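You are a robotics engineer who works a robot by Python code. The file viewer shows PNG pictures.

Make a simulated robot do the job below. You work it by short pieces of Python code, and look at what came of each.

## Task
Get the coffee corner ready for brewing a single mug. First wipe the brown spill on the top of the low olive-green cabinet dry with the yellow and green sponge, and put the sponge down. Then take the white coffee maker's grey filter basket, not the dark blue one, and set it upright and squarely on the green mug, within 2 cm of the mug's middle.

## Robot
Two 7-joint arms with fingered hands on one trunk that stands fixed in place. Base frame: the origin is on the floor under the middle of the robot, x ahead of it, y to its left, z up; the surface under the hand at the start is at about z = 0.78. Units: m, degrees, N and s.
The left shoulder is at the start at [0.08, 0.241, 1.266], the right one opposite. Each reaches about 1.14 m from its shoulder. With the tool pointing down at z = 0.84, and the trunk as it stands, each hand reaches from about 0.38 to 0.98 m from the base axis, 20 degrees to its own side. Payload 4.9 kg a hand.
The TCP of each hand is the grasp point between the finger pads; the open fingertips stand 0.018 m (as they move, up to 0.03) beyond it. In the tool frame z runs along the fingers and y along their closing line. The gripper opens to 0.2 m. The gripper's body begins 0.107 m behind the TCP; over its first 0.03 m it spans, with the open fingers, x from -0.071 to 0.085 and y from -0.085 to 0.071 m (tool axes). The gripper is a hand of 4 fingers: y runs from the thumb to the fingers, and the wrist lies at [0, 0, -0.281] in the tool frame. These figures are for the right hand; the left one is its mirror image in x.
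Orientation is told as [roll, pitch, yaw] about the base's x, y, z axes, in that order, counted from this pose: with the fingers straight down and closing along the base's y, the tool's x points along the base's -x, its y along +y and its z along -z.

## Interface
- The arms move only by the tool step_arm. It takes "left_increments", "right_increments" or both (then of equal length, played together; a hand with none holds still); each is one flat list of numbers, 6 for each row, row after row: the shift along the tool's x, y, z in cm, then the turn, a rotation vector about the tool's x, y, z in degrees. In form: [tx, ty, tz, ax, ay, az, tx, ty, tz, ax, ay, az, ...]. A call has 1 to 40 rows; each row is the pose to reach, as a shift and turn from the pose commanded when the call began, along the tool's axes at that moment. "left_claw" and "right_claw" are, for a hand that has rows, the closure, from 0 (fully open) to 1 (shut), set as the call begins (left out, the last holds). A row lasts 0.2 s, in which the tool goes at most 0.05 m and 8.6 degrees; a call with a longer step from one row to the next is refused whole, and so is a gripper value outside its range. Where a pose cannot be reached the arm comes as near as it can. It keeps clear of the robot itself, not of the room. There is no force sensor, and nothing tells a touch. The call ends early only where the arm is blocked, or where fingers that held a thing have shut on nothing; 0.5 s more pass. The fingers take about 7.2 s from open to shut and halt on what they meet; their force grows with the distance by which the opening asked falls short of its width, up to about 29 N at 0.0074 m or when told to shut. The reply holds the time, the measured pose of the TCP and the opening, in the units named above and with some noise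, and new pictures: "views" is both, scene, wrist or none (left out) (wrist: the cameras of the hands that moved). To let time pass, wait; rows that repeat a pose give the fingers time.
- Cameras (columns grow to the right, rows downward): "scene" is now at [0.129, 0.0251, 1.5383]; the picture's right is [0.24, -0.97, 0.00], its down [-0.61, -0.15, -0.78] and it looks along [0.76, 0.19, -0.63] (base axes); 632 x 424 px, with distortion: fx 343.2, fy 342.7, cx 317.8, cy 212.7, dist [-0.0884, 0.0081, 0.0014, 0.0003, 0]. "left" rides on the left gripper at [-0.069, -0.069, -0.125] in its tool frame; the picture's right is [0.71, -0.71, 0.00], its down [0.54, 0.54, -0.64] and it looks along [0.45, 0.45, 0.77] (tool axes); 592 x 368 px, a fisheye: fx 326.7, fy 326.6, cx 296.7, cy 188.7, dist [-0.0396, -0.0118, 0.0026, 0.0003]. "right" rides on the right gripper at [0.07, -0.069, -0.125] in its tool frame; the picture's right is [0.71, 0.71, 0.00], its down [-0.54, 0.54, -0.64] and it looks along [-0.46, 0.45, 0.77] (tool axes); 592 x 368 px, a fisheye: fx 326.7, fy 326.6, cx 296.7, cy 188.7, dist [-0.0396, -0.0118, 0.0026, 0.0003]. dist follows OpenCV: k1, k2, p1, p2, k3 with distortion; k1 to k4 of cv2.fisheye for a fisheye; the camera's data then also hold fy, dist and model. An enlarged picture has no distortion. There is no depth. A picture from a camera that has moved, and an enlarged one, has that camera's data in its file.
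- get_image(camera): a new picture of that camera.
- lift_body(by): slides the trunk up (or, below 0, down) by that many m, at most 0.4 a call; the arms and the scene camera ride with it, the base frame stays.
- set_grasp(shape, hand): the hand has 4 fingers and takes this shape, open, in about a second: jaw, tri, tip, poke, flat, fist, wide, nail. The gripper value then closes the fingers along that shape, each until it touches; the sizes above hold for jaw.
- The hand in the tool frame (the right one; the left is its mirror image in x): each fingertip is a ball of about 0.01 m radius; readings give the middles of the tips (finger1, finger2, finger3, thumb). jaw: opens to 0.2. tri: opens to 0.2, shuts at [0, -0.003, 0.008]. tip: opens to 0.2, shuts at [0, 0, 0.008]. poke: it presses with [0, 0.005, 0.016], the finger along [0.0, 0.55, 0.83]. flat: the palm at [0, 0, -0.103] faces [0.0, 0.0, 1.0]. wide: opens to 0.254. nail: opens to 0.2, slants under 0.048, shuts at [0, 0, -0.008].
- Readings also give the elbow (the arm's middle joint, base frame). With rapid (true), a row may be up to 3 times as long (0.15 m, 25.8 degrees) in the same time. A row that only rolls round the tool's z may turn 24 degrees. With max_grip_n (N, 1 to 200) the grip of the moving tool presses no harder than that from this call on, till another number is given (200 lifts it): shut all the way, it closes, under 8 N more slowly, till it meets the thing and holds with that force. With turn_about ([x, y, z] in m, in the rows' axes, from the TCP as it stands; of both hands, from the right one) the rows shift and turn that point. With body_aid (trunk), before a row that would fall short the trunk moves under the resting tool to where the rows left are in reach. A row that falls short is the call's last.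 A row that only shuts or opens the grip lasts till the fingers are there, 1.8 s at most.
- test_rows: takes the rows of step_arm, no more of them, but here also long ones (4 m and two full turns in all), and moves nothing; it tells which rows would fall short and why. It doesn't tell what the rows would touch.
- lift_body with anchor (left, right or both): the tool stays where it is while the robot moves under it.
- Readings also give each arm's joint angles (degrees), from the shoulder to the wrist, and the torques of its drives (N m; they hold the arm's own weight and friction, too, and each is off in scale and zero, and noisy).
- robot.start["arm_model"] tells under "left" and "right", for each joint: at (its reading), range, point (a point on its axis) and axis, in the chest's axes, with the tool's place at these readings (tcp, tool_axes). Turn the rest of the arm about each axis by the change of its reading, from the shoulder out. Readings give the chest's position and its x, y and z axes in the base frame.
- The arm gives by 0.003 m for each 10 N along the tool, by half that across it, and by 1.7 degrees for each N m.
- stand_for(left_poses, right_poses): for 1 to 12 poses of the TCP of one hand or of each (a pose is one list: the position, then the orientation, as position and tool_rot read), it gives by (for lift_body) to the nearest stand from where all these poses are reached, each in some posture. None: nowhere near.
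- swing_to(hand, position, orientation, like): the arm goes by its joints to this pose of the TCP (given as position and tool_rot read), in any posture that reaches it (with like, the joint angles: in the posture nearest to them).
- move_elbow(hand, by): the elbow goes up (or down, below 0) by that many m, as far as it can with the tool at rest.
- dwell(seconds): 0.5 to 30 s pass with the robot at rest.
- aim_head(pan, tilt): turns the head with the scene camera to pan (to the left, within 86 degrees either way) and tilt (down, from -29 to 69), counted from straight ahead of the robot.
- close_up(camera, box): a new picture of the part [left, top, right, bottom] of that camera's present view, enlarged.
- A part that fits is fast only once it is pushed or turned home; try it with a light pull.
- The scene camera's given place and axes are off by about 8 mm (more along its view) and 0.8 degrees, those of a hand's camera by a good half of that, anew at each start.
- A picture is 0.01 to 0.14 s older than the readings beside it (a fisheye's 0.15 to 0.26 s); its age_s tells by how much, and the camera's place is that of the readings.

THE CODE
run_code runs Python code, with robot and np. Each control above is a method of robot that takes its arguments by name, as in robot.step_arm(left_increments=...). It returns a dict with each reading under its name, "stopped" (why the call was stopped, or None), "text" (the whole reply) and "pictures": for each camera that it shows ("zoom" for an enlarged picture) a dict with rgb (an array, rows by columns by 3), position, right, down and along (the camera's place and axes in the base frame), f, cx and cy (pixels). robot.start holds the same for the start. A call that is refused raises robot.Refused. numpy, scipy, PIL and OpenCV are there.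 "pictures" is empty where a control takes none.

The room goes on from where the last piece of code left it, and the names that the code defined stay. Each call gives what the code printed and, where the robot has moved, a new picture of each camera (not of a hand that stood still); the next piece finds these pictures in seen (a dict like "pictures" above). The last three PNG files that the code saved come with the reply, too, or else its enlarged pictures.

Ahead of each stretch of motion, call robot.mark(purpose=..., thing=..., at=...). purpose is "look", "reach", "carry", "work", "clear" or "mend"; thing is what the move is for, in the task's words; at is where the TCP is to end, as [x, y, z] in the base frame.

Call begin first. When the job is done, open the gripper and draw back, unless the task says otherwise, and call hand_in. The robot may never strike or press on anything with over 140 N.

Request:
begin()

```text
The code runs in /workdir/runs/start0.
time_s: 0.0
left_position: [0.6513, 0.4904, 1.4135]
left_tool_rot: [-0.2, 0.0, 0.1]
left_grip_width: 0.1999
left_shape: jaw
left_fingertips: [[-0.1101, 0.0002, 0.0089], [-0.0003, 0.1105, 0.0085], [0.11, 0.0001, 0.0083], [0.0007, -0.1099, 0.0078]]
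left_joint angles: [63.7, 120.7, -71.6, 70.4, -64.6, 115.1, -72.4]
left_joint torques: [-0.94, 30.22, 13.15, -3.83, -0.11, 0.26, 0.21]
left_elbow: [0.2823, 0.5654, 1.5039]
right_position: [0.7769, -0.1305, 1.3572]
right_tool_rot: [0.0, 0.1, -0.1]
right_grip_width: 0.2001
right_shape: jaw
right_fingertips: [[0.1085, -0.0003, 0.008], [0.0001, 0.109, 0.0078], [-0.1092, 0.0, 0.0081], [-0.0004, -0.1102, 0.0072]]
right_joint angles: [21.7, 113.7, -73.9, 58.3, 103.2, -115.2, -47.0]
right_joint torques: [-4.57, 37.71, 14.7, 1.3, -0.15, -0.38, 0.32]
right_elbow: [0.4716, -0.3524, 1.459]
trunk travel left (down, up): [-0.284, 0.556]
chest position: [0.006, 0.003, 1.266]
chest axes: [[1.0, 0.0, -0.005], [0.0, 1.0, -0.0014], [0.005, 0.0014, 1.0]]
head pan, tilt: [14.2, 38.5]
at 0 s; pictures: scene, right, left
```

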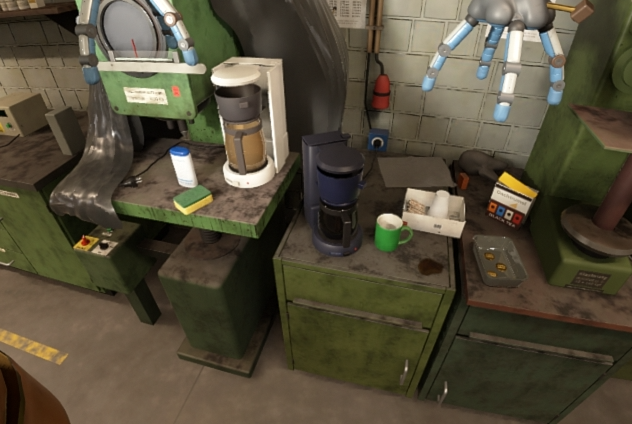

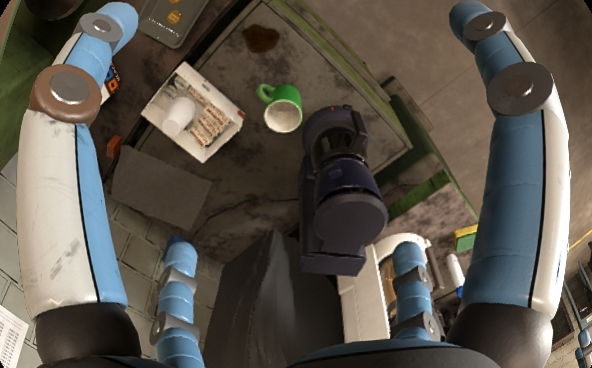

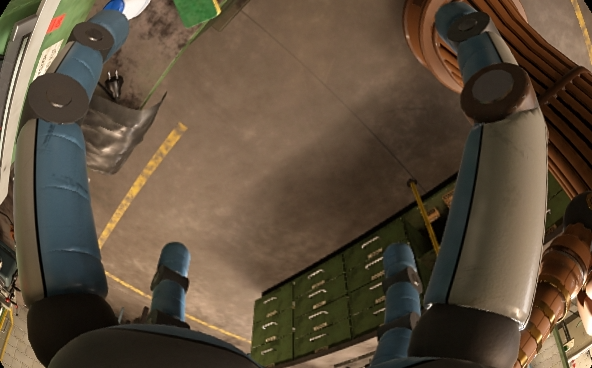

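```python
import json, pprint
from PIL import Image
s=robot.start
print({k:v for k,v in s.items() if k not in('pictures','text')})
for k,p in s['pictures'].items():
    print(k,{a:b for a,b in p.items() if a!='rgb'})
Z={}
def zoom(name,cam,box):
    r=robot.close_up(camera=cam,box=box)
    p=r['pictures']['zoom'];Z[name]=p
    Image.fromarray(p['rgb']).save(name+'.png')
    print(name,p['rgb'].shape,{a:b for a,b in p.items() if a!='rgb'})
    return p
zoom('white','scene',[170,45,330,205])
zoom('sponge','scene',[150,140,250,230])
zoom('mug','scene',[350,180,480,300])
```

```text
{'stopped': None, 'time_s': 0.0, 'left_position': [0.6513, 0.4904, 1.4135], 'left_tool_rot': [-0.2, 0.0, 0.1], 'left_grip_width': 0.1999, 'left_shape': 'jaw', 'left_fingertips': [[-0.1101, 0.0002, 0.0089], [-0.0003, 0.1105, 0.0085], [0.11, 0.0001, 0.0083], [0.0007, -0.1099, 0.0078]], 'left_joint angles': [63.7, 120.7, -71.6, 70.4, -64.6, 115.1, -72.4], 'left_joint torques': [-0.94, 30.22, 13.15, -3.83, -0.11, 0.26, 0.21], 'left_elbow': [0.2823, 0.5654, 1.5039], 'right_position': [0.7769, -0.1305, 1.3572], 'right_tool_rot': [0.0, 0.1, -0.1], 'right_grip_width': 0.2001, 'right_shape': 'jaw', 'right_fingertips': [[0.1085, -0.0003, 0.008], [0.0001, 0.109, 0.0078], [-0.1092, 0.0, 0.0081], [-0.0004, -0.1102, 0.0072]], 'right_joint angles': [21.7, 113.7, -73.9, 58.3, 103.2, -115.2, -47.0], 'right_joint torques': [-4.57, 37.71, 14.7, 1.3, -0.15, -0.38, 0.32], 'right_elbow': [0.4716, -0.3524, 1.459], 'trunk travel left (down, up)': [-0.284, 0.556], 'chest position': [0.006, 0.003, 1.266], 'chest axes': [[1.0, 0.0, -0.005], [0.0, 1.0, -0.0014], [0.005, 0.0014, 1.0]], 'head pan, tilt': [14.2, 38.5], 'arm_model': {'left': {'at': [63.68, 120.67, -71.57, 70.37, -64.62, 115.11, -72.45], 'range': [[-107.0, 107.0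], [-66.0, 124.0], [-147.0, 147.0], [2.0, 147.0], [-164.0, 164.0], [-115.0, 115.0], [-172.0, 172.0]], 'point': [[0.0731, 0.2391, 0.1112], [0.0736, 0.2392, 0.0008], [0.1245, 0.3426, 0.0697], [0.2752, 0.5603, 0.2417], [0.3927, 0.562, 0.3148], [0.634, 0.4851, 0.4359], [0.6346, 0.4852, 0.3659]], 'axis': [[-0.005, -0.0014, 1.0], [0.8963, -0.4434, 0.0039], [-0.3788, -0.7702, -0.513], [0.502, 0.2947, -0.8131], [-0.8596, 0.2739, -0.4314], [0.3015, 0.9534, 0.0047], [-0.0089, -0.0021, 1.0]], 'slides': [False, False, False, False, False, False, False], 'tcp': [0.6365, 0.4857, 0.1552], 'tool_axes': [[-1.0, 0.0, -0.0089], [0.0, 1.0, 0.0021], [0.0089, 0.0021, -1.0]]}, 'right': {'at': [21.66, 113.74, -73.87, 58.29, 103.16, -115.18, -47.03], 'range': [[-107.0, 107.0], [-66.0, 124.0], [-147.0, 147.0], [2.0, 147.0], [-164.0, 164.0], [-115.0, 115.0], [-172.0, 172.0]], 'point': [[0.0731, -0.2428, 0.1105], [0.0736, -0.2427, 0.0002], [0.1875, -0.2881, 0.0547], [0.4635, -0.3553, 0.1926], [0.5749, -0.3061, 0.2584], [0.7596, -0.133, 0.3797], [0.7603, -0.133, 0.3097]], 'axis': [[0.005, 0.0014, -1.0], [-0.3691, -0.9294, -0.0031], [0.8487, -0.3384, 0.4064], [-0.4664, -0.1167, 0.8768], [0.6581, 0.6166, 0.4321], [0.6817, -0.7316, 0.0056], [0.0091, 0.0009, -1.0]], 'slides': [False, False, False, False, False, False, False], 'tcp': [0.7622, -0.1328, 0.099], 'tool_axes': [[-1.0, -0.0001, -0.0091], [-0.0001, 1.0, 0.0009], [0.0091, 0.0009, -1.0]]}}}
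scene {'position': array([0.129 , 0.0251, 1.5383]), 'right': array([ 2.448e-01, -9.696e-01,  1.000e-04]), 'down': array([-0.6079, -0.1536, -0.779 ]), 'along': array([ 0.7553,  0.1906, -0.627 ]), 'f': 343.2, 'cx': 317.8, 'cy': 212.7, 'fy': 342.7, 'dist': array([-0.0884,  0.0081,  0.0014,  0.0003,  0.    ]), 'model': 'radial', 'age_s': 0.023}
right {'position': array([ 0.7053, -0.1989,  1.4813]), 'right': array([-7.078e-01,  7.064e-01, -6.000e-04]), 'down': array([0.5425, 0.5441, 0.6401]), 'along': array([ 0.4525,  0.4527, -0.7683]), 'f': 326.7, 'cx': 296.7, 'cy': 188.7, 'fy': 326.6, 'dist': array([-0.0396, -0.0118,  0.0026,  0.0003]), 'model': 'fisheye', 'age_s': 0.255}
left {'position': array([0.7214, 0.4203, 1.538 ]), 'right': array([-0.7084, -0.7058,  0.0011]), 'down': array([-0.5403,  0.5432,  0.6426]), 'along': array([-0.4541,  0.4547, -0.7662]), 'f': 326.7, 'cx': 296.7, 'cy': 188.7, 'fy': 326.6, 'dist': array([-0.0396, -0.0118,  0.0026,  0.0003]), 'model': 'fisheye', 'age_s': 0.199}
white (421, 632, 3) {'position': array([0.129 , 0.0251, 1.5383]), 'right': array([ 2.448e-01, -9.696e-01,  1.000e-04]), 'down': array([-0.6079, -0.1536, -0.779 ]), 'along': array([ 0.7553,  0.1906, -0.627 ]), 'f': 862.5, 'cx': 493.9, 'cy': 440.6, 'age_s': 0.023}
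sponge (421, 632, 3) {'position': array([0.129 , 0.0251, 1.5383]), 'right': array([ 2.448e-01, -9.696e-01,  1.000e-04]), 'down': array([-0.6079, -0.1536, -0.779 ]), 'along': array([ 0.7553,  0.1906, -0.627 ]), 'f': 1561.7, 'cx': 863.1, 'cy': 341.0, 'age_s': 0.023}
mug (421, 632, 3) {'position': array([0.129 , 0.0251, 1.5383]), 'right': array([ 2.448e-01, -9.696e-01,  1.000e-04]), 'down': array([-0.6079, -0.1536, -0.779 ]), 'along': array([ 0.7553,  0.1906, -0.627 ]), 'f': 1174.5, 'cx': -23.8, 'cy': 114.8, 'age_s': 0.023}
at 0 s; pictures: white.png, sponge.png, mug.png
```

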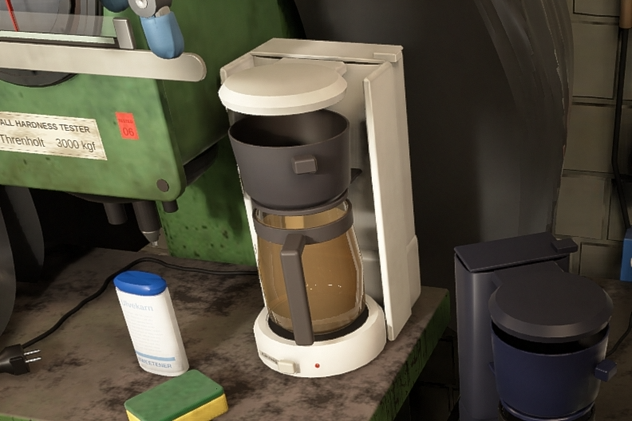

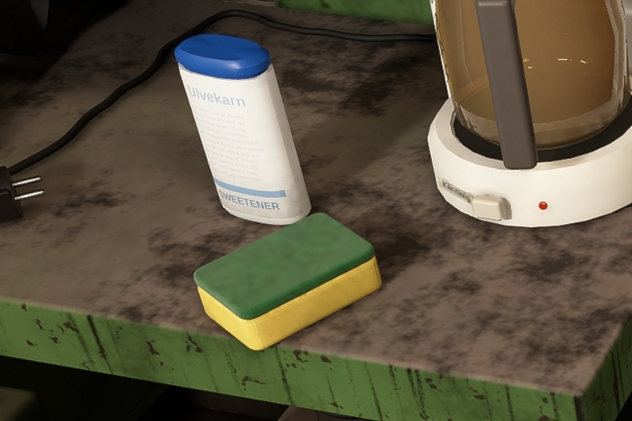

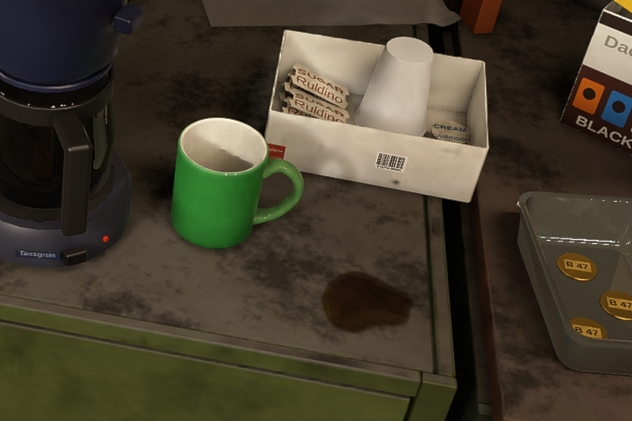

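```python
zoom('basket','scene',[200,60,290,135])
zoom('r_mug','right',[215,10,335,150])
zoom('l_sponge','left',[90,0,260,110])
```

```text
basket (421, 632, 3) {'position': array([0.129 , 0.0251, 1.5383]), 'right': array([ 2.448e-01, -9.696e-01,  1.000e-04]), 'down': array([-0.6079, -0.1536, -0.779 ]), 'along': array([ 0.7553,  0.1906, -0.627 ]), 'f': 1816.6, 'cx': 711.5, 'cy': 835.7, 'age_s': 0.023}
r_mug (592, 592, 3) {'position': array([ 0.7053, -0.1989,  1.4813]), 'right': array([-7.078e-01,  7.064e-01, -6.000e-04]), 'down': array([0.5425, 0.5441, 0.6401]), 'along': array([ 0.4525,  0.4527, -0.7683]), 'f': 1142.3, 'cx': 385.9, 'cy': 728.1, 'age_s': 0.255}
l_sponge (592, 592, 3) {'position': array([0.7214, 0.4203, 1.538 ]), 'right': array([-0.7084, -0.7058,  0.0011]), 'down': array([-0.5403,  0.5432,  0.6426]), 'along': array([-0.4541,  0.4547, -0.7662]), 'f': 743.1, 'cx': 677.5, 'cy': 697.1, 'age_s': 0.199}
at 0 s; pictures: basket.png, r_mug.png, l_sponge.png
```

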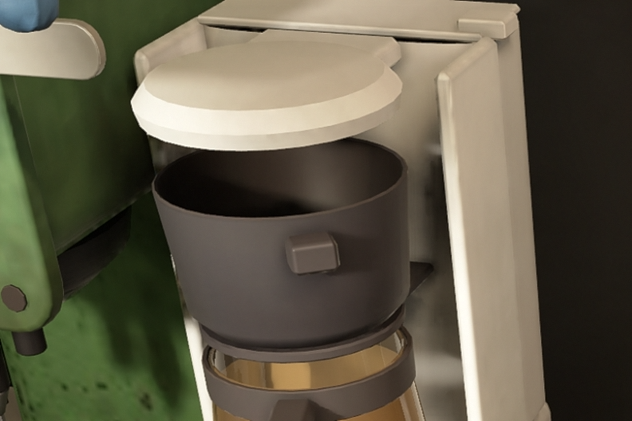

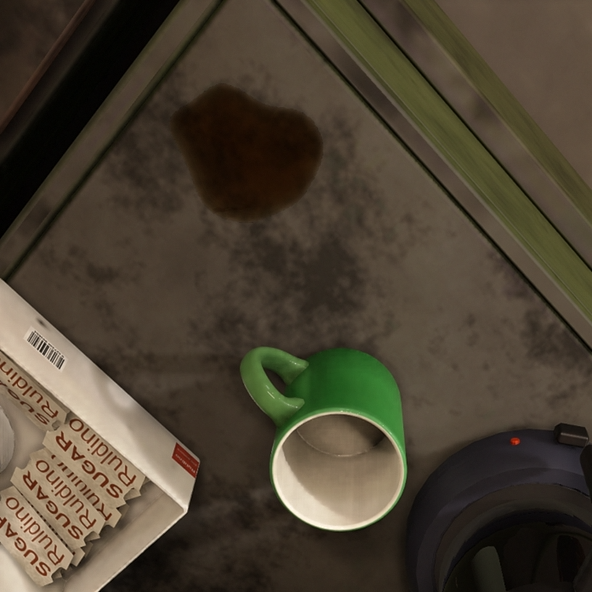

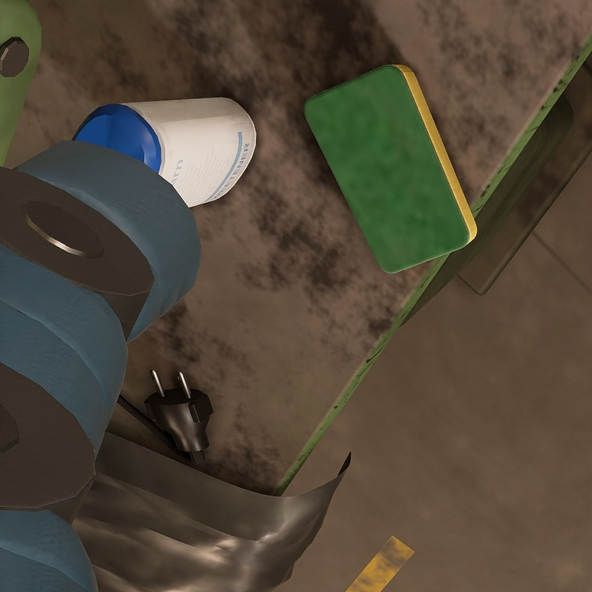

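```python
zoom('r_white','right',[330,200,510,360])
zoom('wide','scene',[0,0,320,280])
zoom('wide2','scene',[260,100,560,330])
```

```text
r_white (592, 592, 3) {'position': array([ 0.7053, -0.1989,  1.4813]), 'right': array([-7.078e-01,  7.064e-01, -6.000e-04]), 'down': array([0.5425, 0.5441, 0.6401]), 'along': array([ 0.4525,  0.4527, -0.7683]), 'f': 723.7, 'cx': -74.3, 'cy': 15.7, 'age_s': 0.255}
wide (421, 632, 3) {'position': array([0.129 , 0.0251, 1.5383]), 'right': array([ 2.448e-01, -9.696e-01,  1.000e-04]), 'down': array([-0.6079, -0.1536, -0.779 ]), 'along': array([ 0.7553,  0.1906, -0.627 ]), 'f': 455.5, 'cx': 487.5, 'cy': 324.2, 'age_s': 0.023}
wide2 (421, 632, 3) {'position': array([0.129 , 0.0251, 1.5383]), 'right': array([ 2.448e-01, -9.696e-01,  1.000e-04]), 'down': array([-0.6079, -0.1536, -0.779 ]), 'along': array([ 0.7553,  0.1906, -0.627 ]), 'f': 592.4, 'cx': 144.9, 'cy': 207.1, 'age_s': 0.023}
at 0 s; pictures: r_white.png, wide.png, wide2.png
```

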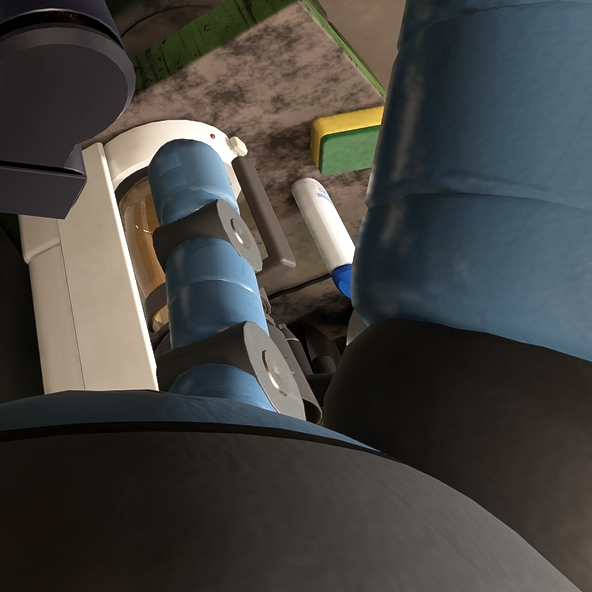

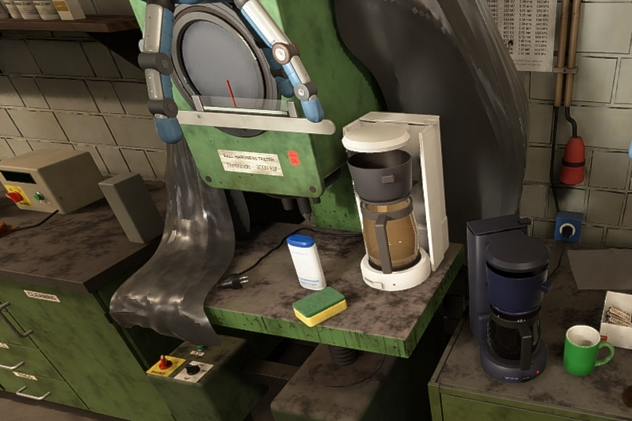

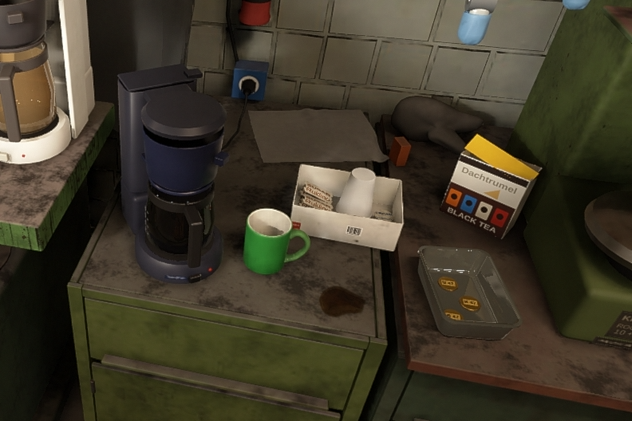

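```python
import cv2
from scipy.spatial.transform import Rotation as Rot
np.set_printoptions(precision=4,suppress=True,linewidth=160)
def ray(p,uv):
    u,v=uv
    if 'dist' in p and p.get('model'):
        K=np.array([[p['f'],0,p['cx']],[0,p['fy'],p['cy']],[0,0,1.]])
        pts=np.array([[[u,v]]],float)
        if p['model']=='fisheye': xy=cv2.fisheye.undistortPoints(pts,K,np.array(p['dist']))[0,0]
        else: xy=cv2.undistortPoints(pts,K,np.array(p['dist']))[0,0]
    else: xy=np.array([(u-p['cx'])/p['f'],(v-p['cy'])/p['f']])
    d=xy[0]*np.array(p['right'])+xy[1]*np.array(p['down'])+np.array(p['along'])
    return np.array(p['position']),d/np.linalg.norm(d)
def proj(p,X):
    X=np.atleast_2d(X)-np.array(p['position'])
    c=np.stack([X@np.array(p['right']),X@np.array(p['down']),X@np.array(p['along'])],1)
    if 'dist' in p and p.get('model'):
        K=np.array([[p['f'],0,p['cx']],[0,p['fy'],p['cy']],[0,0,1.]])
        if p['model']=='fisheye': return cv2.fisheye.projectPoints(c[None],np.zeros(3),np.zeros(3),K,np.array(p['dist']))[0][0]
        return cv2.projectPoints(c,np.zeros(3),np.zeros(3),K,np.array(p['dist']))[0][:,0]
    return np.stack([p['cx']+p['f']*c[:,0]/c[:,2],p['cy']+p['f']*c[:,1]/c[:,2]],1)
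def tri(*obs):
    A=np.zeros((3,3));b=np.zeros(3);R=[]
    for p,uv in obs:
        if isinstance(p,str):p=Z[p]
        o,d=ray(p,uv);M=np.eye(3)-np.outer(d,d);A+=M;b+=M@o;R.append((o,M))
    X=np.linalg.solve(A,b)
    return X,[round(float(np.linalg.norm(M@(X-o))),4) for o,M in R]
def onz(p,uv,z):
    if isinstance(p,str):p=Z[p]
    o,d=ray(p,uv);return o+d*(z-o[2])/d[2]
print('mug rim',tri(('mug',(223,146)),('r_mug',(338,469))))
print('spill',tri(('mug',(366,302)),('r_mug',(247,152))))
print('spill tip',tri(('mug',(414,302)),('r_mug',(175,118))))
print('red led blue',tri(('mug',(105.5,239)),('r_mug',(515,441))))
print('barcode',tri(('mug',(391,161)),('r_mug',(46,350))))
print('box corner',tri(('mug',(268,111)),('r_mug',(186,511))))
print('sponge corners')
for a,b in [((192,273),(387,275)),((246,321),(472,244)),((377,251),(399,63)),((322,211),(302,102))]:
    print(tri(('sponge',a),('l_sponge',b)))
print('plug',tri(('sponge',(41,179)),('l_sponge',(153,371))),tri(('sponge',(44,192)),('l_sponge',(180,372))))
print('white led',tri(('sponge',(543,205)),('r_white',(212.5,136))))
print('white switch',tri(('sponge',(487,208)),('r_white',(240,146))))
print('sponge corner',tri(('sponge',(322,211)),('r_white',(321,174)),('l_sponge',(302,102))))
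print('sweetener top',tri(('sponge',(223,52)),('l_sponge',(112,148))))
```

```text
mug rim (array([0.9487, 0.0054, 0.8652]), [0.0022, 0.0022])
spill (array([ 0.878 , -0.136 ,  0.7759]), [0.0034, 0.0034])
spill tip (array([ 0.894 , -0.1765,  0.7707]), [0.0023, 0.0023])
red led blue (array([0.8804, 0.0948, 0.7949]), [0.0013, 0.0013])
barcode (array([ 1.0408, -0.1534,  0.8038]), [0.0026, 0.0026])
box corner (array([ 1.0511, -0.0327,  0.8331]), [0.0019, 0.0019])
sponge corners
(array([0.7906, 0.6322, 0.9572]), [0.0052, 0.0052])
(array([0.7601, 0.5769, 0.9524]), [0.0051, 0.0051])
(array([0.8442, 0.5311, 0.954 ]), [0.0033, 0.0033])
(array([0.8765, 0.5886, 0.9543]), [0.0036, 0.0036])
plug (array([0.8858, 0.8211, 0.9388]), [0.007, 0.007]) (array([0.8706, 0.8068, 0.9398]), [0.0069, 0.0069])
white led (array([0.9086, 0.4399, 0.9651]), [0.0019, 0.0019])
white switch (array([0.8955, 0.4738, 0.9661]), [0.0022, 0.0022])
sponge corner (array([0.8646, 0.583 , 0.9665]), [0.0073, 0.0084, 0.0081])
sweetener top (array([0.9137, 0.6551, 1.0446]), [0.0002, 0.0002])
at 0 s; pictures: none, as the robot has not moved
```

```python
zoom('r_blue','right',[280,130,400,280])
zoom('blue','scene',[295,130,385,220])
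zoom('hand','scene',[410,0,600,140])
```

```text
r_blue (592, 592, 3) {'position': array([ 0.7053, -0.1989,  1.4813]), 'right': array([-0.7078,  0.7064, -0.0006]), 'down': array([0.5425, 0.5441, 0.6401]), 'along': array([ 0.4525,  0.4527, -0.7683]), 'f': 1210.1, 'cx': 122.5, 'cy': 229.0, 'age_s': 0.255}
blue (421, 632, 3) {'position': array([0.129 , 0.0251, 1.5383]), 'right': array([ 0.2448, -0.9696,  0.0001]), 'down': array([-0.6079, -0.1536, -0.779 ]), 'along': array([ 0.7553,  0.1906, -0.627 ]), 'f': 1590.5, 'cx': 211.8, 'cy': 387.2, 'age_s': 0.023}
hand (421, 632, 3) {'position': array([0.129 , 0.0251, 1.5383]), 'right': array([ 0.2448, -0.9696,  0.0001]), 'down': array([-0.6079, -0.1536, -0.779 ]), 'along': array([ 0.7553,  0.1906, -0.627 ]), 'f': 877.1, 'cx': -205.6, 'cy': 609.5, 'age_s': 0.023}
at 0 s; pictures: r_blue.png, blue.png, hand.png
```

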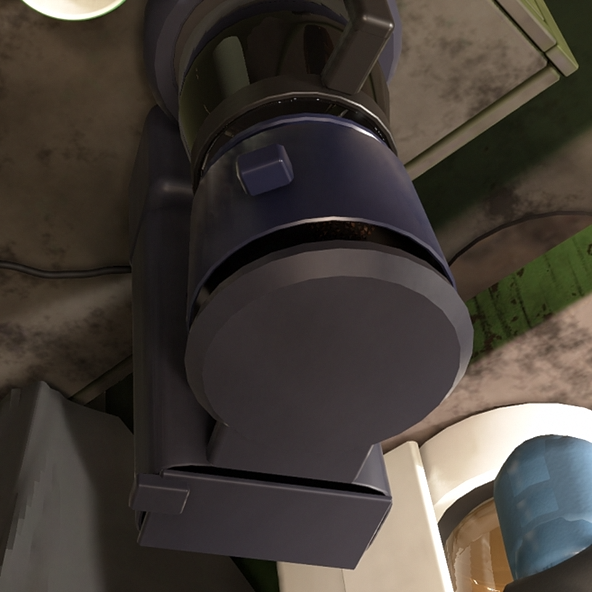

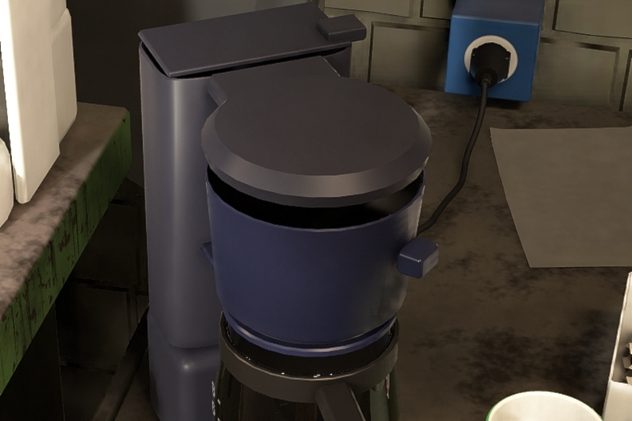

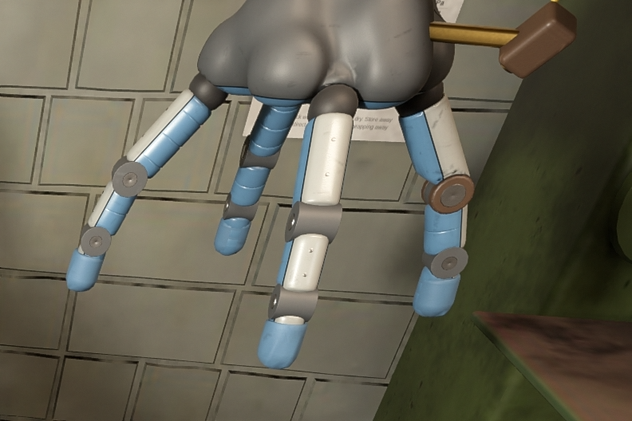

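```python
from scipy.optimize import least_squares
def fitcirc(p,pts,z):
    P=np.array([onz(p,uv,z)[:2] for uv in pts])
    r=least_squares(lambda a:np.linalg.norm(P-a[:2],axis=1)-a[2],[*P.mean(0),0.05])
    return r.x,np.abs(r.fun).max()
rim=[(153,187),(160,200),(185,211),(220,217),(260,218),(300,215),(340,208),(375,197),(400,181),(408,167),(400,153),(375,142),(165,168),(190,153)]
for z in [1.19,1.2,1.21,1.22,1.23]:print('rim',z,fitcirc('basket',rim,z))
base=[(436,190),(450,208),(480,221),(520,227),(560,224),(600,215),(630,205)]
for z in [0.915,0.925,0.935,0.945]:print('base',z,fitcirc('sponge',base,z))
mr=[(178,143),(186,126),(203,119),(225,118),(248,125),(263,138),(268,152),(260,166),(240,174),(215,173),(192,164)]
for z in [0.86,0.865,0.87]:print('mug',z,fitcirc('mug',mr,z))
mr2=[(272,470),(283,434),(310,413),(340,409),(375,421),(400,448),(406,475),(396,506),(370,526),(340,531),(305,522),(280,498)]
for z in [0.86,0.865,0.87]:print('mug r',z,fitcirc('r_mug',mr2,z))
print('blue tab',tri(('blue',(420,262)),('r_blue',(291,178))),tri(('blue',(439,247)),('r_blue',(248,196))))
print('blue lid corners',tri(('blue',(138,33)),('r_blue',(356,568))),tri(('blue',(168,76)),('r_blue',(391,499))))
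print('table corner',tri(('sponge',(583,392)),('r_white',(302,0))))
print('sweetener base',tri(('sponge',(311,208)),('r_white',(293,187))))
print('sponge bottom',tri(('sponge',(256,351)),('l_sponge',(478,236))))
zoom('tester','scene',[70,20,240,150])
zoom('l_test','left',[0,0,130,220])
zoom('sp2','scene',[165,175,225,220])
```

```text
rim 1.19 (array([1.062 , 0.5087, 0.0694]), np.float64(0.0019878232958081415))
rim 1.2 (array([1.0352, 0.4948, 0.0674]), np.float64(0.0019307511376995823))
rim 1.21 (array([1.0084, 0.4809, 0.0654]), np.float64(0.001873678979493698))
rim 1.22 (array([0.9816, 0.467 , 0.0634]), np.float64(0.001816606821640393))
rim 1.23 (array([0.9548, 0.4531, 0.0614]), np.float64(0.0017595346636164258))
base 0.915 (array([1.032 , 0.4927, 0.0882]), np.float64(0.0015444756261724368))
base 0.925 (array([1.0175, 0.4852, 0.0868]), np.float64(0.0015196966210401924))
base 0.935 (array([1.003 , 0.4777, 0.0854]), np.float64(0.001494917606187321))
base 0.945 (array([0.9885, 0.4702, 0.084 ]), np.float64(0.0014701385998452943))
mug 0.86 (array([0.9579, 0.0074, 0.0396]), np.float64(0.0004270548871280061))
mug 0.865 (array([0.9518, 0.0076, 0.0393]), np.float64(0.00042390690767492994))
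mug 0.87 (array([0.9456, 0.0077, 0.039 ]), np.float64(0.0004207589282757482))
mug r 0.86 (array([0.9509, 0.0069, 0.0401]), np.float64(0.0007556422807767638))
mug r 0.865 (array([0.9489, 0.0053, 0.0397]), np.float64(0.0007495611422642726))
mug r 0.87 (array([0.9469, 0.0036, 0.0394]), np.float64(0.000743480004000284))
blue tab (array([0.8917, 0.0977, 1.0261]), [0.0051, 0.0051]) (array([0.9124, 0.0904, 1.0255]), [0.0065, 0.0065])
blue lid corners (array([1.02  , 0.2996, 1.0816]), [0.0029, 0.0029]) (array([0.9703, 0.266 , 1.0804]), [0.0024, 0.0024])
table corner (array([0.7546, 0.3506, 0.9486]), [0.0005, 0.0005])
sweetener base (array([0.8946, 0.6069, 0.9472]), [0.0044, 0.0044])
sponge bottom (array([0.7612, 0.577 , 0.9278]), [0.0047, 0.0047])
tester (421, 632, 3) {'position': array([0.129 , 0.0251, 1.5383]), 'right': array([ 0.2448, -0.9696,  0.0001]), 'down': array([-0.6079, -0.1536, -0.779 ]), 'along': array([ 0.7553,  0.1906, -0.627 ]), 'f': 980.9, 'cx': 814.0, 'cy': 602.4, 'age_s': 0.023}
l_test (592, 592, 3) {'position': array([0.7214, 0.4203, 1.538 ]), 'right': array([-0.7084, -0.7058,  0.0011]), 'down': array([-0.5403,  0.5432,  0.6426]), 'along': array([-0.4541,  0.4547, -0.7662]), 'f': 258.2, 'cx': 553.5, 'cy': 553.5, 'age_s': 0.199}
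sp2 (421, 632, 3) {'position': array([0.129 , 0.0251, 1.5383]), 'right': array([ 0.2448, -0.9696,  0.0001]), 'down': array([-0.6079, -0.1536, -0.779 ]), 'along': array([ 0.7553,  0.1906, -0.627 ]), 'f': 3148.7, 'cx': 1459.5, 'cy': 354.0, 'age_s': 0.023}
at 0 s; pictures: tester.png, l_test.png, sp2.png
```

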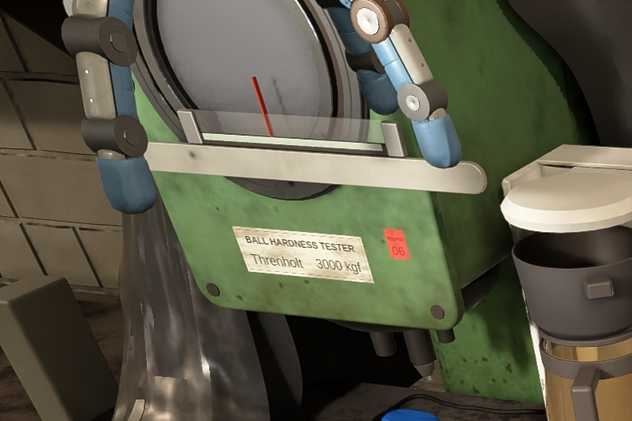

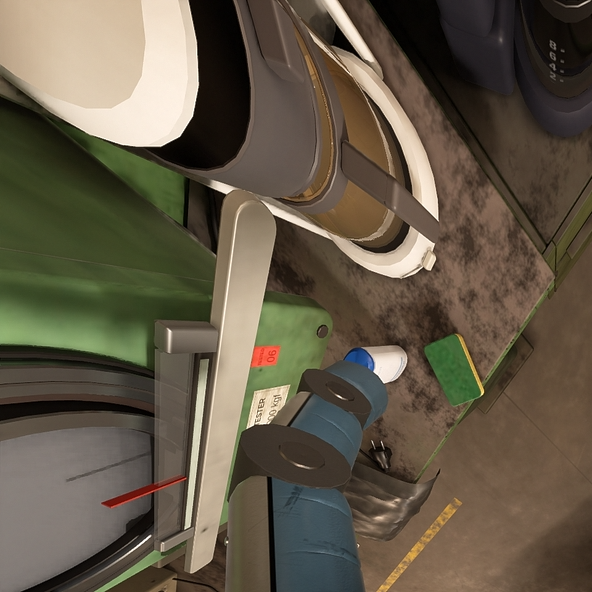

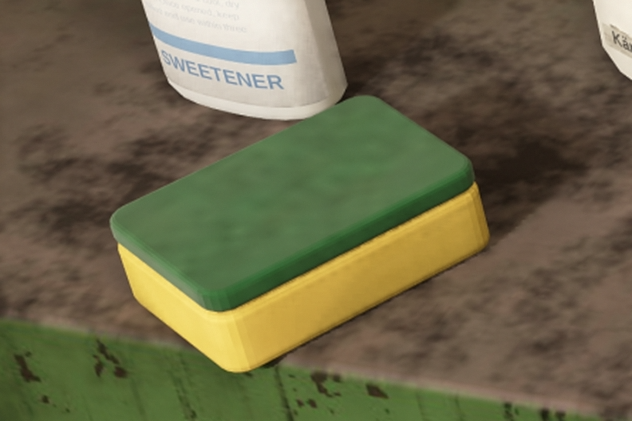

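```python
from PIL import ImageDraw
R0=np.array([[-1,0,0],[0,1,0],[0,0,-1.]]).T
def Rof(rpy): return Rot.from_euler('xyz',rpy,degrees=True).as_matrix()@R0
def rpyof(R): return Rot.from_matrix(R@R0.T).as_euler('xyz',degrees=True)
def tips(r,h): return np.array(r[h+'_position'])+np.array(r[h+'_fingertips'])@Rof(r[h+'_tool_rot']).T
def zq(name,cam,box):
    r=robot.close_up(camera=cam,box=[int(round(b)) for b in box])
    p=r['pictures']['zoom'];p['cam']=cam;Z[name]=p
    return p
for k in Z: Z[k]['cam']='right' if k.startswith('r_') else 'left' if k.startswith('l_') else 'scene'
def circ3(p,X,r):
    d=X-np.array(p['position']);L=np.linalg.norm(d);d/=L
    a=np.cross(d,[0.3,0.2,1]);a/=np.linalg.norm(a);b=np.cross(d,a)
    t=np.linspace(0,2*np.pi,40)
    return proj(p,X+r*(np.outer(np.cos(t),a)+np.outer(np.sin(t),b)))
def sheet(ims,name,cols):
    w,h=ims[0].size;rows=-(-len(ims)//cols)
    S=Image.new('RGB',(w*cols,h*rows))
    for i,im in enumerate(ims):S.paste(im,((i%cols)*w,(i//cols)*h))
    S.save(name)
for h in ['left','right']:
    ims=[]
    T=tips(s,h);uv=proj(s['pictures'][h],T);print(h,uv)
    for i in range(4):
        u,v=uv[i];w=38
        p=zq(f'{h[0]}_tip{i}',h,[max(0,u-w),max(0,v-w),min(592,u+w),v+w])
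        im=Image.fromarray(p['rgb']);d=ImageDraw.Draw(im);d.line([tuple(x) for x in circ3(p,T[i],0.01)],fill='red');ims.append(im)
    sheet(ims,h+'_tips.png',2)
ims=[]
for h in ['left','right']:
    T=tips(s,h);uv=proj(s['pictures']['scene'],T);print(h,uv)
    for i in range(4):
        u,v=uv[i];w=22
        if v<5: continue
        p=zq(f's_{h}{i}','scene',[max(0,u-w),max(0,v-w),u+w,v+w])
        im=Image.fromarray(p['rgb']);d=ImageDraw.Draw(im);d.line([tuple(x) for x in circ3(p,T[i],0.01)],fill='red');d.text((5,5),f'{h}{i}');ims.append(im)
sheet(ims,'scene_tips.png',2)
```

```text
left [[121.7348  34.2582]
 [186.0537 259.8644]
 [407.7407 259.7927]
 [472.6062  34.7881]]
right [[466.0257  35.6629]
 [403.7957 261.8023]
 [183.1086 260.5774]
 [115.9787  36.0015]]
left [[168.1441  35.6893]
 [ 83.6417  49.032 ]
 [ 84.7202  67.8202]
 [186.1193  49.8592]]
right [[506.418  108.5647]
 [431.7138  79.1327]
 [485.7034  69.0236]
 [559.5155  93.3813]]
at 0 s; pictures: left_tips.png, right_tips.png, scene_tips.png
```

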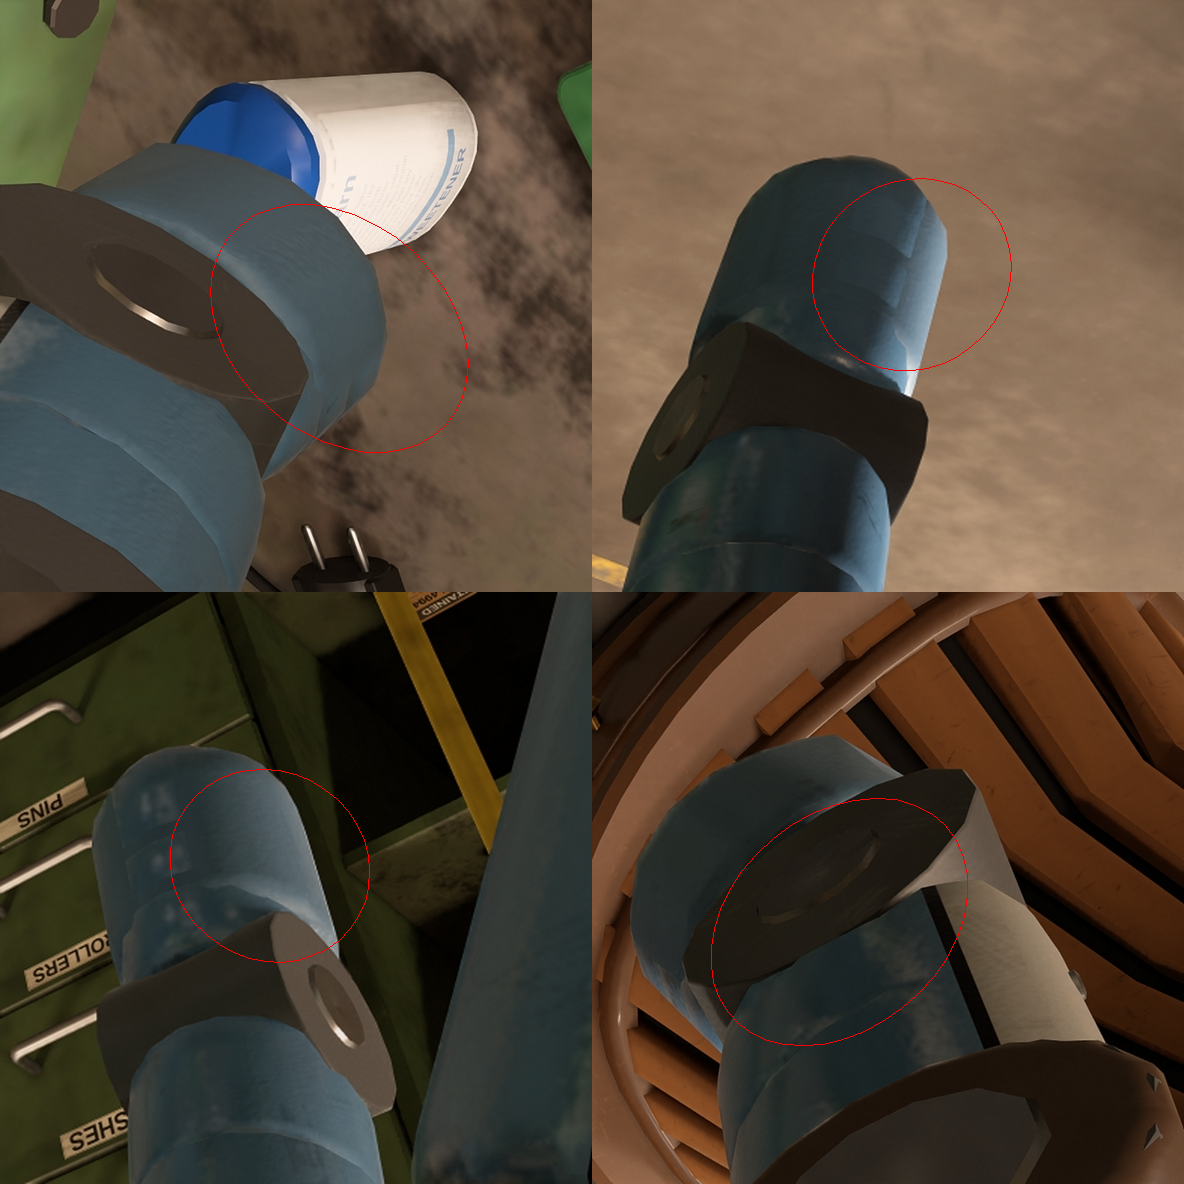

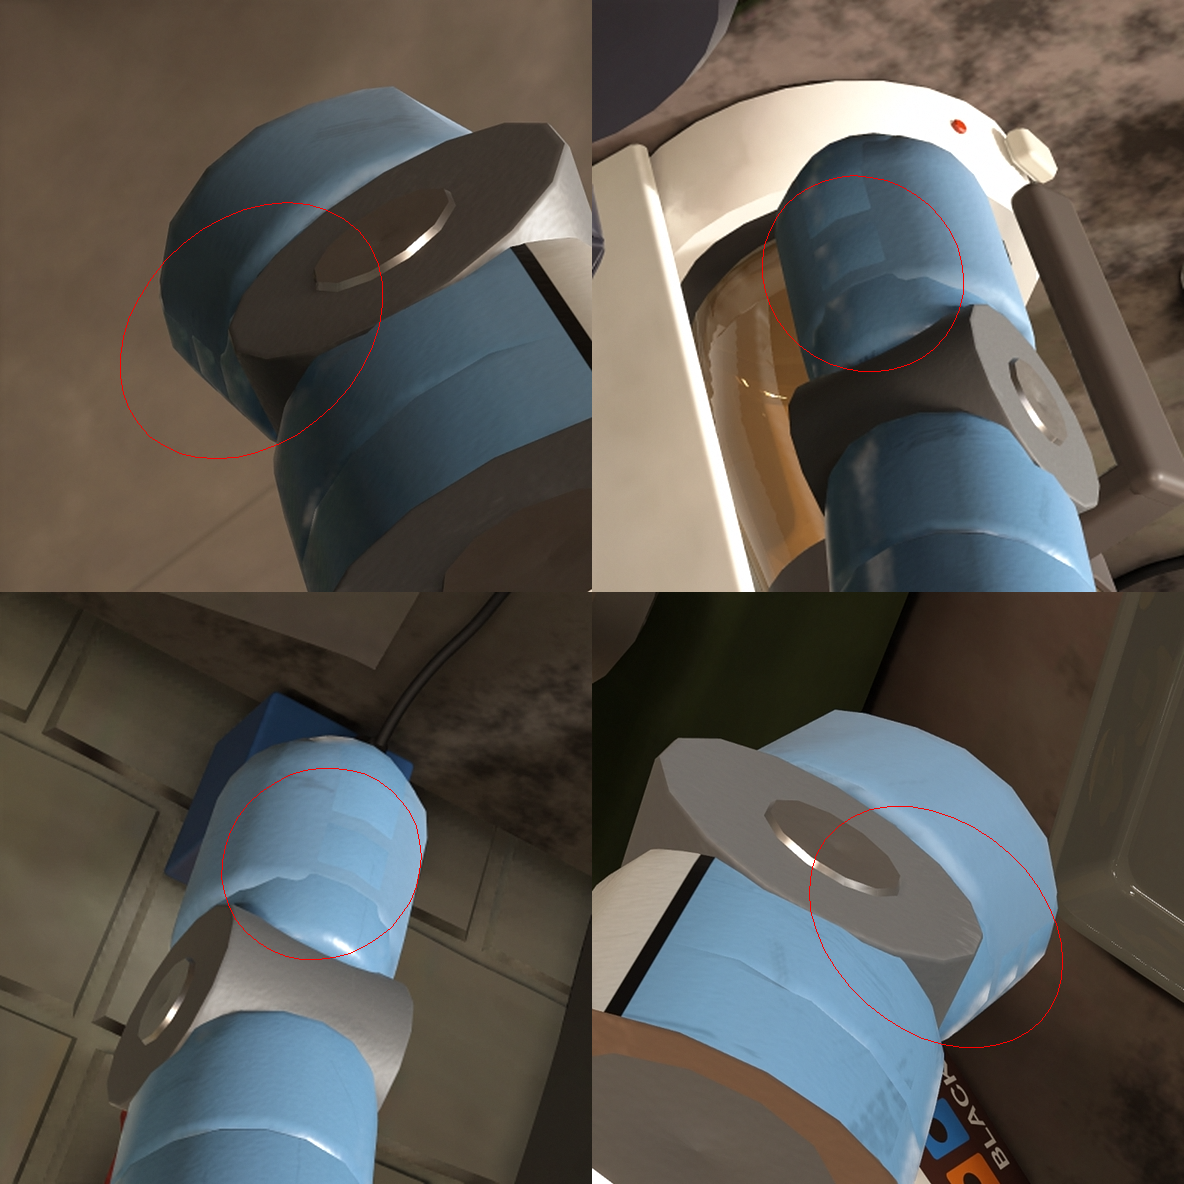

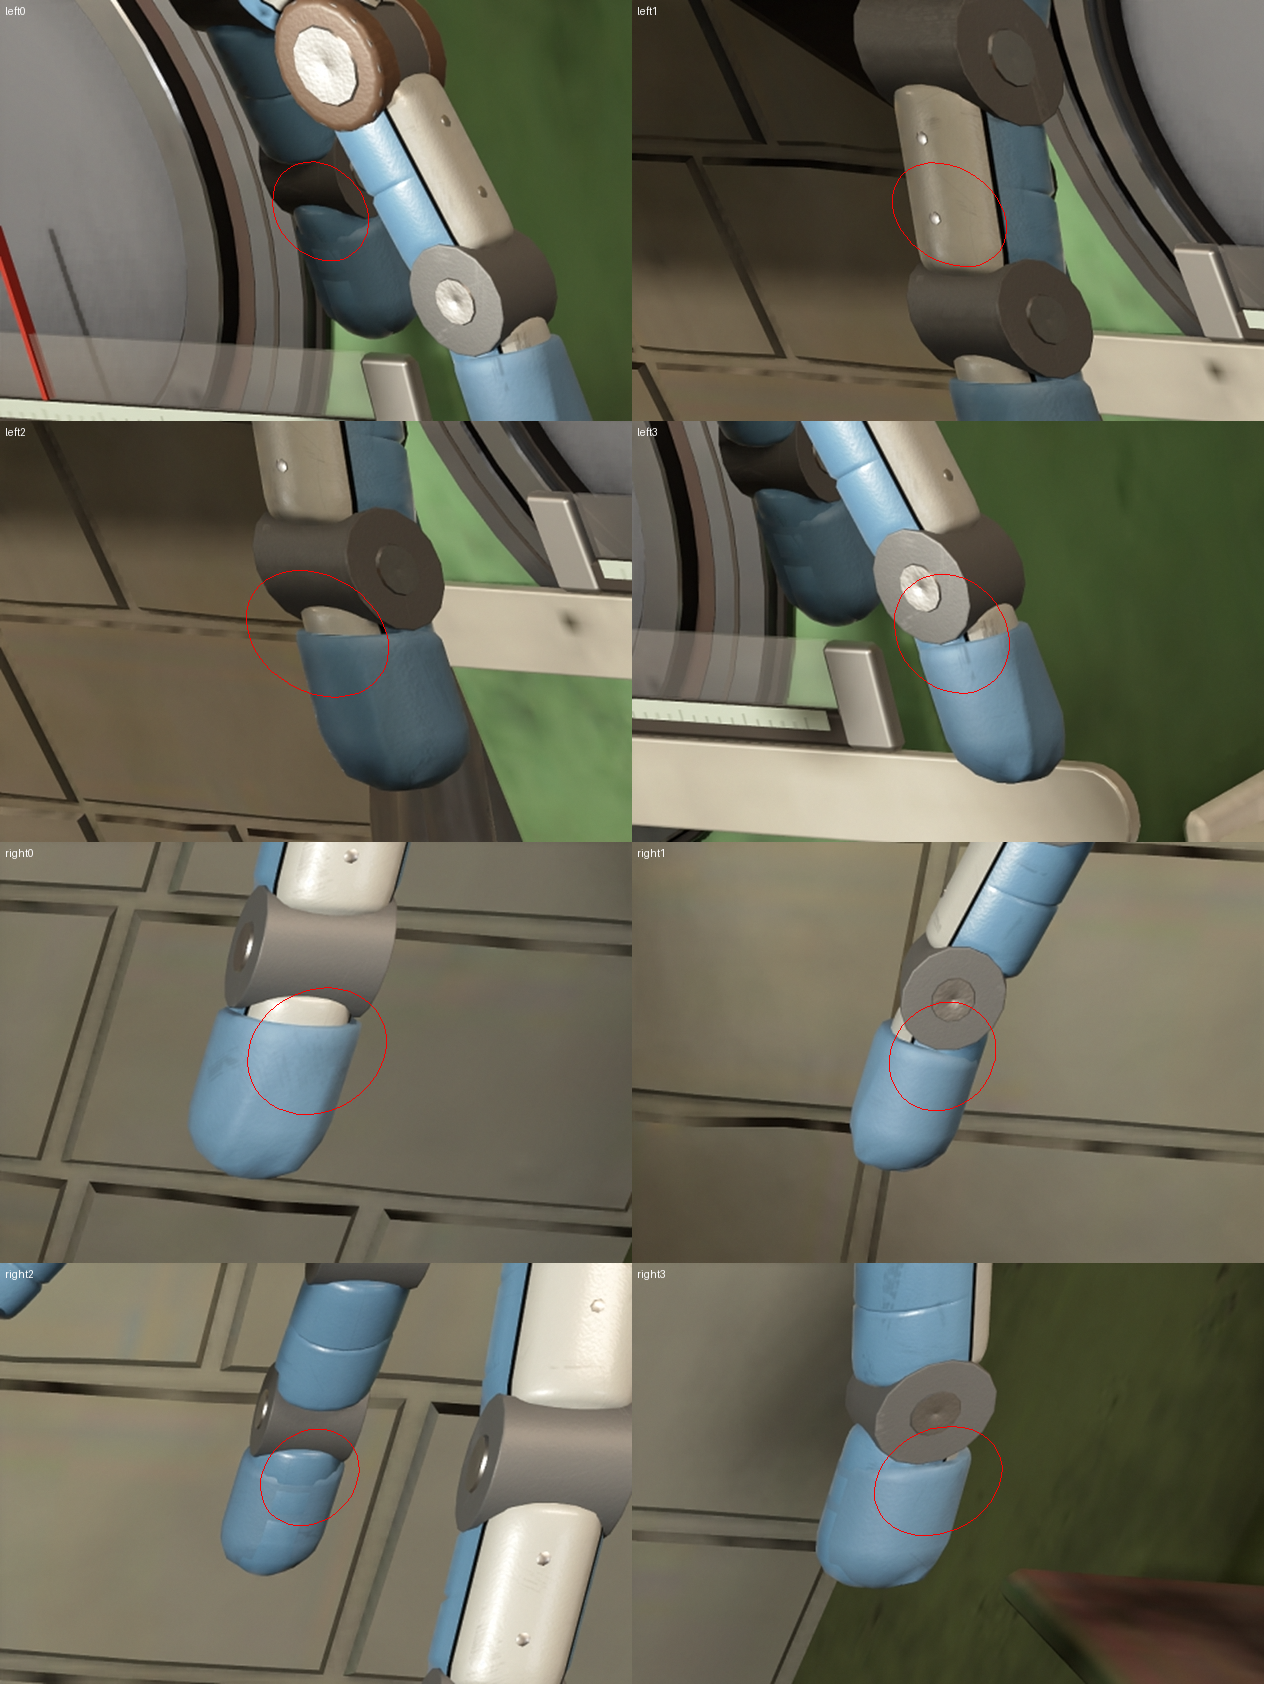

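```python
CAL={'scene':np.zeros(6),'left':np.zeros(6),'right':np.zeros(6)}
def corr(p,cal=None,cam=None):
    if isinstance(p,str):p=Z[p]
    c=(cal or CAL)[cam or p['cam']]
    A=np.array([p['right'],p['down'],p['along']]).T
    U,_,Vt=np.linalg.svd(A);A=U@Vt
    B=A@Rot.from_rotvec(c[3:]).as_matrix()
    q=dict(p);q['position']=np.array(p['position'])+A@c[:3];q['right'],q['down'],q['along']=B.T
    return q
dirs={'left':[(-1,0),(0,1),(1,0),(0,-1)],'right':[(1,0),(0,1),(-1,0),(0,-1)]}
POSE0={h:(np.array(s[h+'_position']),Rof(s[h+'_tool_rot'])) for h in dirs}
ballobs=[('s_left0','left',0,(365,288),5),('s_left2','left',2,(397,306),5),('s_left3','left',3,(373,302),5),('s_right0','right',0,(260,274),5),('s_right1','right',1,(271,275),5),('s_right2','right',2,(271,265),5),('s_right3','right',3,(248,269),5),
('l_tip1','left',1,(251,253),10),('l_tip2','left',2,(196,252),10),('r_tip1','right',1,(288,232),10),('r_tip2','right',2,(323,242),10)]
capobs=[('s_left3','left',3,(1,0),(287,167)),('s_left2','left',2,(0,-1),(397,149)),('s_right1','right',1,(1,0),(321,158)),('s_right3','right',3,(1,0),(304,150)),('s_right0','right',0,(0,1),(246,108)),('s_right2','right',2,(0,1),(262,148)),
('l_tip0','left',0,(0,-1),(153,288)),('l_tip1','left',1,(-1,0),(86,422)),('l_tip2','left',2,(0,-1),(331,415)),('l_tip3','left',3,(-1,0),(228,284)),
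('r_tip0','right',0,(0,-1),(385,238)),('r_tip1','right',1,(1,0),(444,403)),('r_tip2','right',2,(0,-1),(166,411)),('r_tip3','right',3,(1,0),(240,255))]
PTS={
'mugrim':[('mug',(223,146)),('r_mug',(339,470))],
'ledb':[('mug',(105.5,239)),('r_mug',(515,441))],
'barcode':[('mug',(391,161)),('r_mug',(46,350))],
'plug1':[('sponge',(41,179)),('l_sponge',(153,371))],
'plug2':[('sponge',(44,192)),('l_sponge',(180,372))],
'ledw':[('sponge',(543,205)),('r_tip1',(366.5,126))],
'rivet':[('tester',(437,312)),('l_test',(322,331))],
'red06':[('tester',(397,245)),('l_test',(265,356))],
'needle':[('tester',(255,77)),('l_test',(104,504))],
'sw':[('sponge',(487,208)),('r_tip1',(444,154)),('l_test',(431,261))],
}
def BA(extra=None,verbose=True):
    names=list(PTS);X0=np.array([tri(*[(corr(n),uv) for n,uv in PTS[k]])[0] for k in names])
    def unpack(x): return {'scene':x[:6],'left':x[6:12],'right':x[12:18]},x[18:21],x[21:].reshape(-1,3)
    def res(x,show=False):
        cal,cap,X=unpack(x);out=[];C={}
        def g(n):
            if n not in C:C[n]=corr(n,cal)
            return C[n]
        def e(n,uv,P,sig):
            o,d=ray(g(n),uv);v=P-o;L=np.linalg.norm(v);r=np.cross(d,v)
            if show:print(n,round(np.linalg.norm(r)*1000,1),end='; ')
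            return r/np.hypot(sig,L*0.0012)
        out+=[cal['scene']/np.array([.006,.006,.01,.01,.01,.01]),cal['left']/np.array([.0035,.0035,.005,.006,.006,.006]),cal['right']/np.array([.0035,.0035,.005,.006,.006,.006])]
        for n,h,i,uv,sg in ballobs:
            P=POSE0[h][0]+POSE0[h][1]@np.array([*(0.11*np.array(dirs[h][i])),0.008]);out.append(e(n,uv,P,0.0012))
        for n,h,i,f,uv in capobs:
            P=POSE0[h][0]+POSE0[h][1]@np.array([*(cap[0]*np.array(dirs[h][i])+cap[1]*np.array(f)),cap[2]]);out.append(e(n,uv,P,0.0005))
        for k,P in zip(names,X):
            if show:print('\n',k,P,end=' ')
            for n,uv in PTS[k]:out.append(e(n,uv,P,np.hypot(0.0005,np.linalg.norm(P-Z[n]['position'])*0.7/Z[n]['f'])))
        return np.concatenate(out)
    r=least_squares(res,np.concatenate([CAL['scene'],CAL['left'],CAL['right'],[0.11,0.011,-0.018],X0.ravel()]),loss='soft_l1',x_scale=0.01)
    cal,cap,X=unpack(r.x);CAL.update({k:v.copy() for k,v in cal.items()})
    if verbose:res(r.x,True)
    print('\ncap',cap)
    for k,v in CAL.items():print(k,v[:3]*1000,np.degrees(v[3:]))
    return dict(zip(names,X))
XP=BA()
def T(*obs): return tri(*[(corr(n),uv) for n,uv in obs])
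print('sponge corners')
for a,b in [((192,273),(387,275)),((246,321),(472,244)),((377,251),(399,63)),((322,211),(302,102))]:
    print(T(('sponge',a),('l_sponge',b)))
print('sponge bottom',T(('sponge',(256,351)),('l_sponge',(478,236))))
print('table corner',T(('sponge',(583,392)),('r_white',(302,0))))
print('spill',T(('mug',(366,302)),('r_mug',(247,152))))
print('bar end',T(('tester',(487,178)),('l_test',(244,190))))
```

```text
s_left0 0.7; s_left2 0.9; s_left3 1.4; s_right0 0.8; s_right1 1.3; s_right2 0.5; s_right3 0.9; l_tip1 0.2; l_tip2 0.1; r_tip1 0.3; r_tip2 0.5; s_left3 0.5; s_left2 0.1; s_right1 0.4; s_right3 0.7; s_right0 0.2; s_right2 0.3; l_tip0 0.2; l_tip1 0.3; l_tip2 0.5; l_tip3 0.3; r_tip0 0.1; r_tip1 0.1; r_tip2 0.2; r_tip3 0.3; 
 mugrim [0.9494 0.0087 0.8737] mug 0.5; r_mug 0.2; 
 ledb [0.8837 0.0998 0.7996] mug 0.1; r_mug 0.0; 
 barcode [ 1.0389 -0.1495  0.8138] mug 0.2; r_mug 0.1; 
 plug1 [0.8667 0.8048 0.9677] sponge 0.2; l_sponge 0.1; 
 plug2 [0.8524 0.7914 0.9681] sponge 0.0; l_sponge 0.0; 
 ledw [0.915  0.4493 0.9701] sponge 0.2; r_tip1 0.2; 
 rivet [0.8799 0.5757 1.1997] tester 0.0; l_test 0.0; 
 red06 [0.881  0.6005 1.2589] tester 0.5; l_test 0.3; 
 needle [0.856  0.6707 1.3953] tester 0.5; l_test 0.3; 
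 sw [0.9016 0.4832 0.9715] sponge 0.6; r_tip1 0.3; l_test 0.8; 
cap [ 0.1071  0.0098 -0.0179]
scene [  1.7044  -3.4794 -18.2326] [ 0.2408 -0.3249  0.3041]
left [7.0626 2.4813 0.1362] [ 0.0011  0.2327 -0.044 ]
right [-1.2946  3.069   2.5558] [-0.3552  0.1819  0.2838]
sponge corners
(array([0.7772, 0.6239, 0.9814]), [0.0, 0.0])
(array([0.7483, 0.5707, 0.9751]), [0.0003, 0.0003])
(array([0.8296, 0.5251, 0.9786]), [0.0002, 0.0002])
(array([0.8598, 0.5803, 0.9809]), [0.0003, 0.0003])
sponge bottom (array([0.7494, 0.5708, 0.9509]), [0.0001, 0.0001])
table corner (array([0.7599, 0.3596, 0.9515]), [0.0002, 0.0002])
spill (array([ 0.8797, -0.1321,  0.781 ]), [0.0, 0.0])
bar end (array([0.8607, 0.4841, 1.3278]), [0.0005, 0.0005])
at 0 s; pictures: none, as the robot has not moved
```

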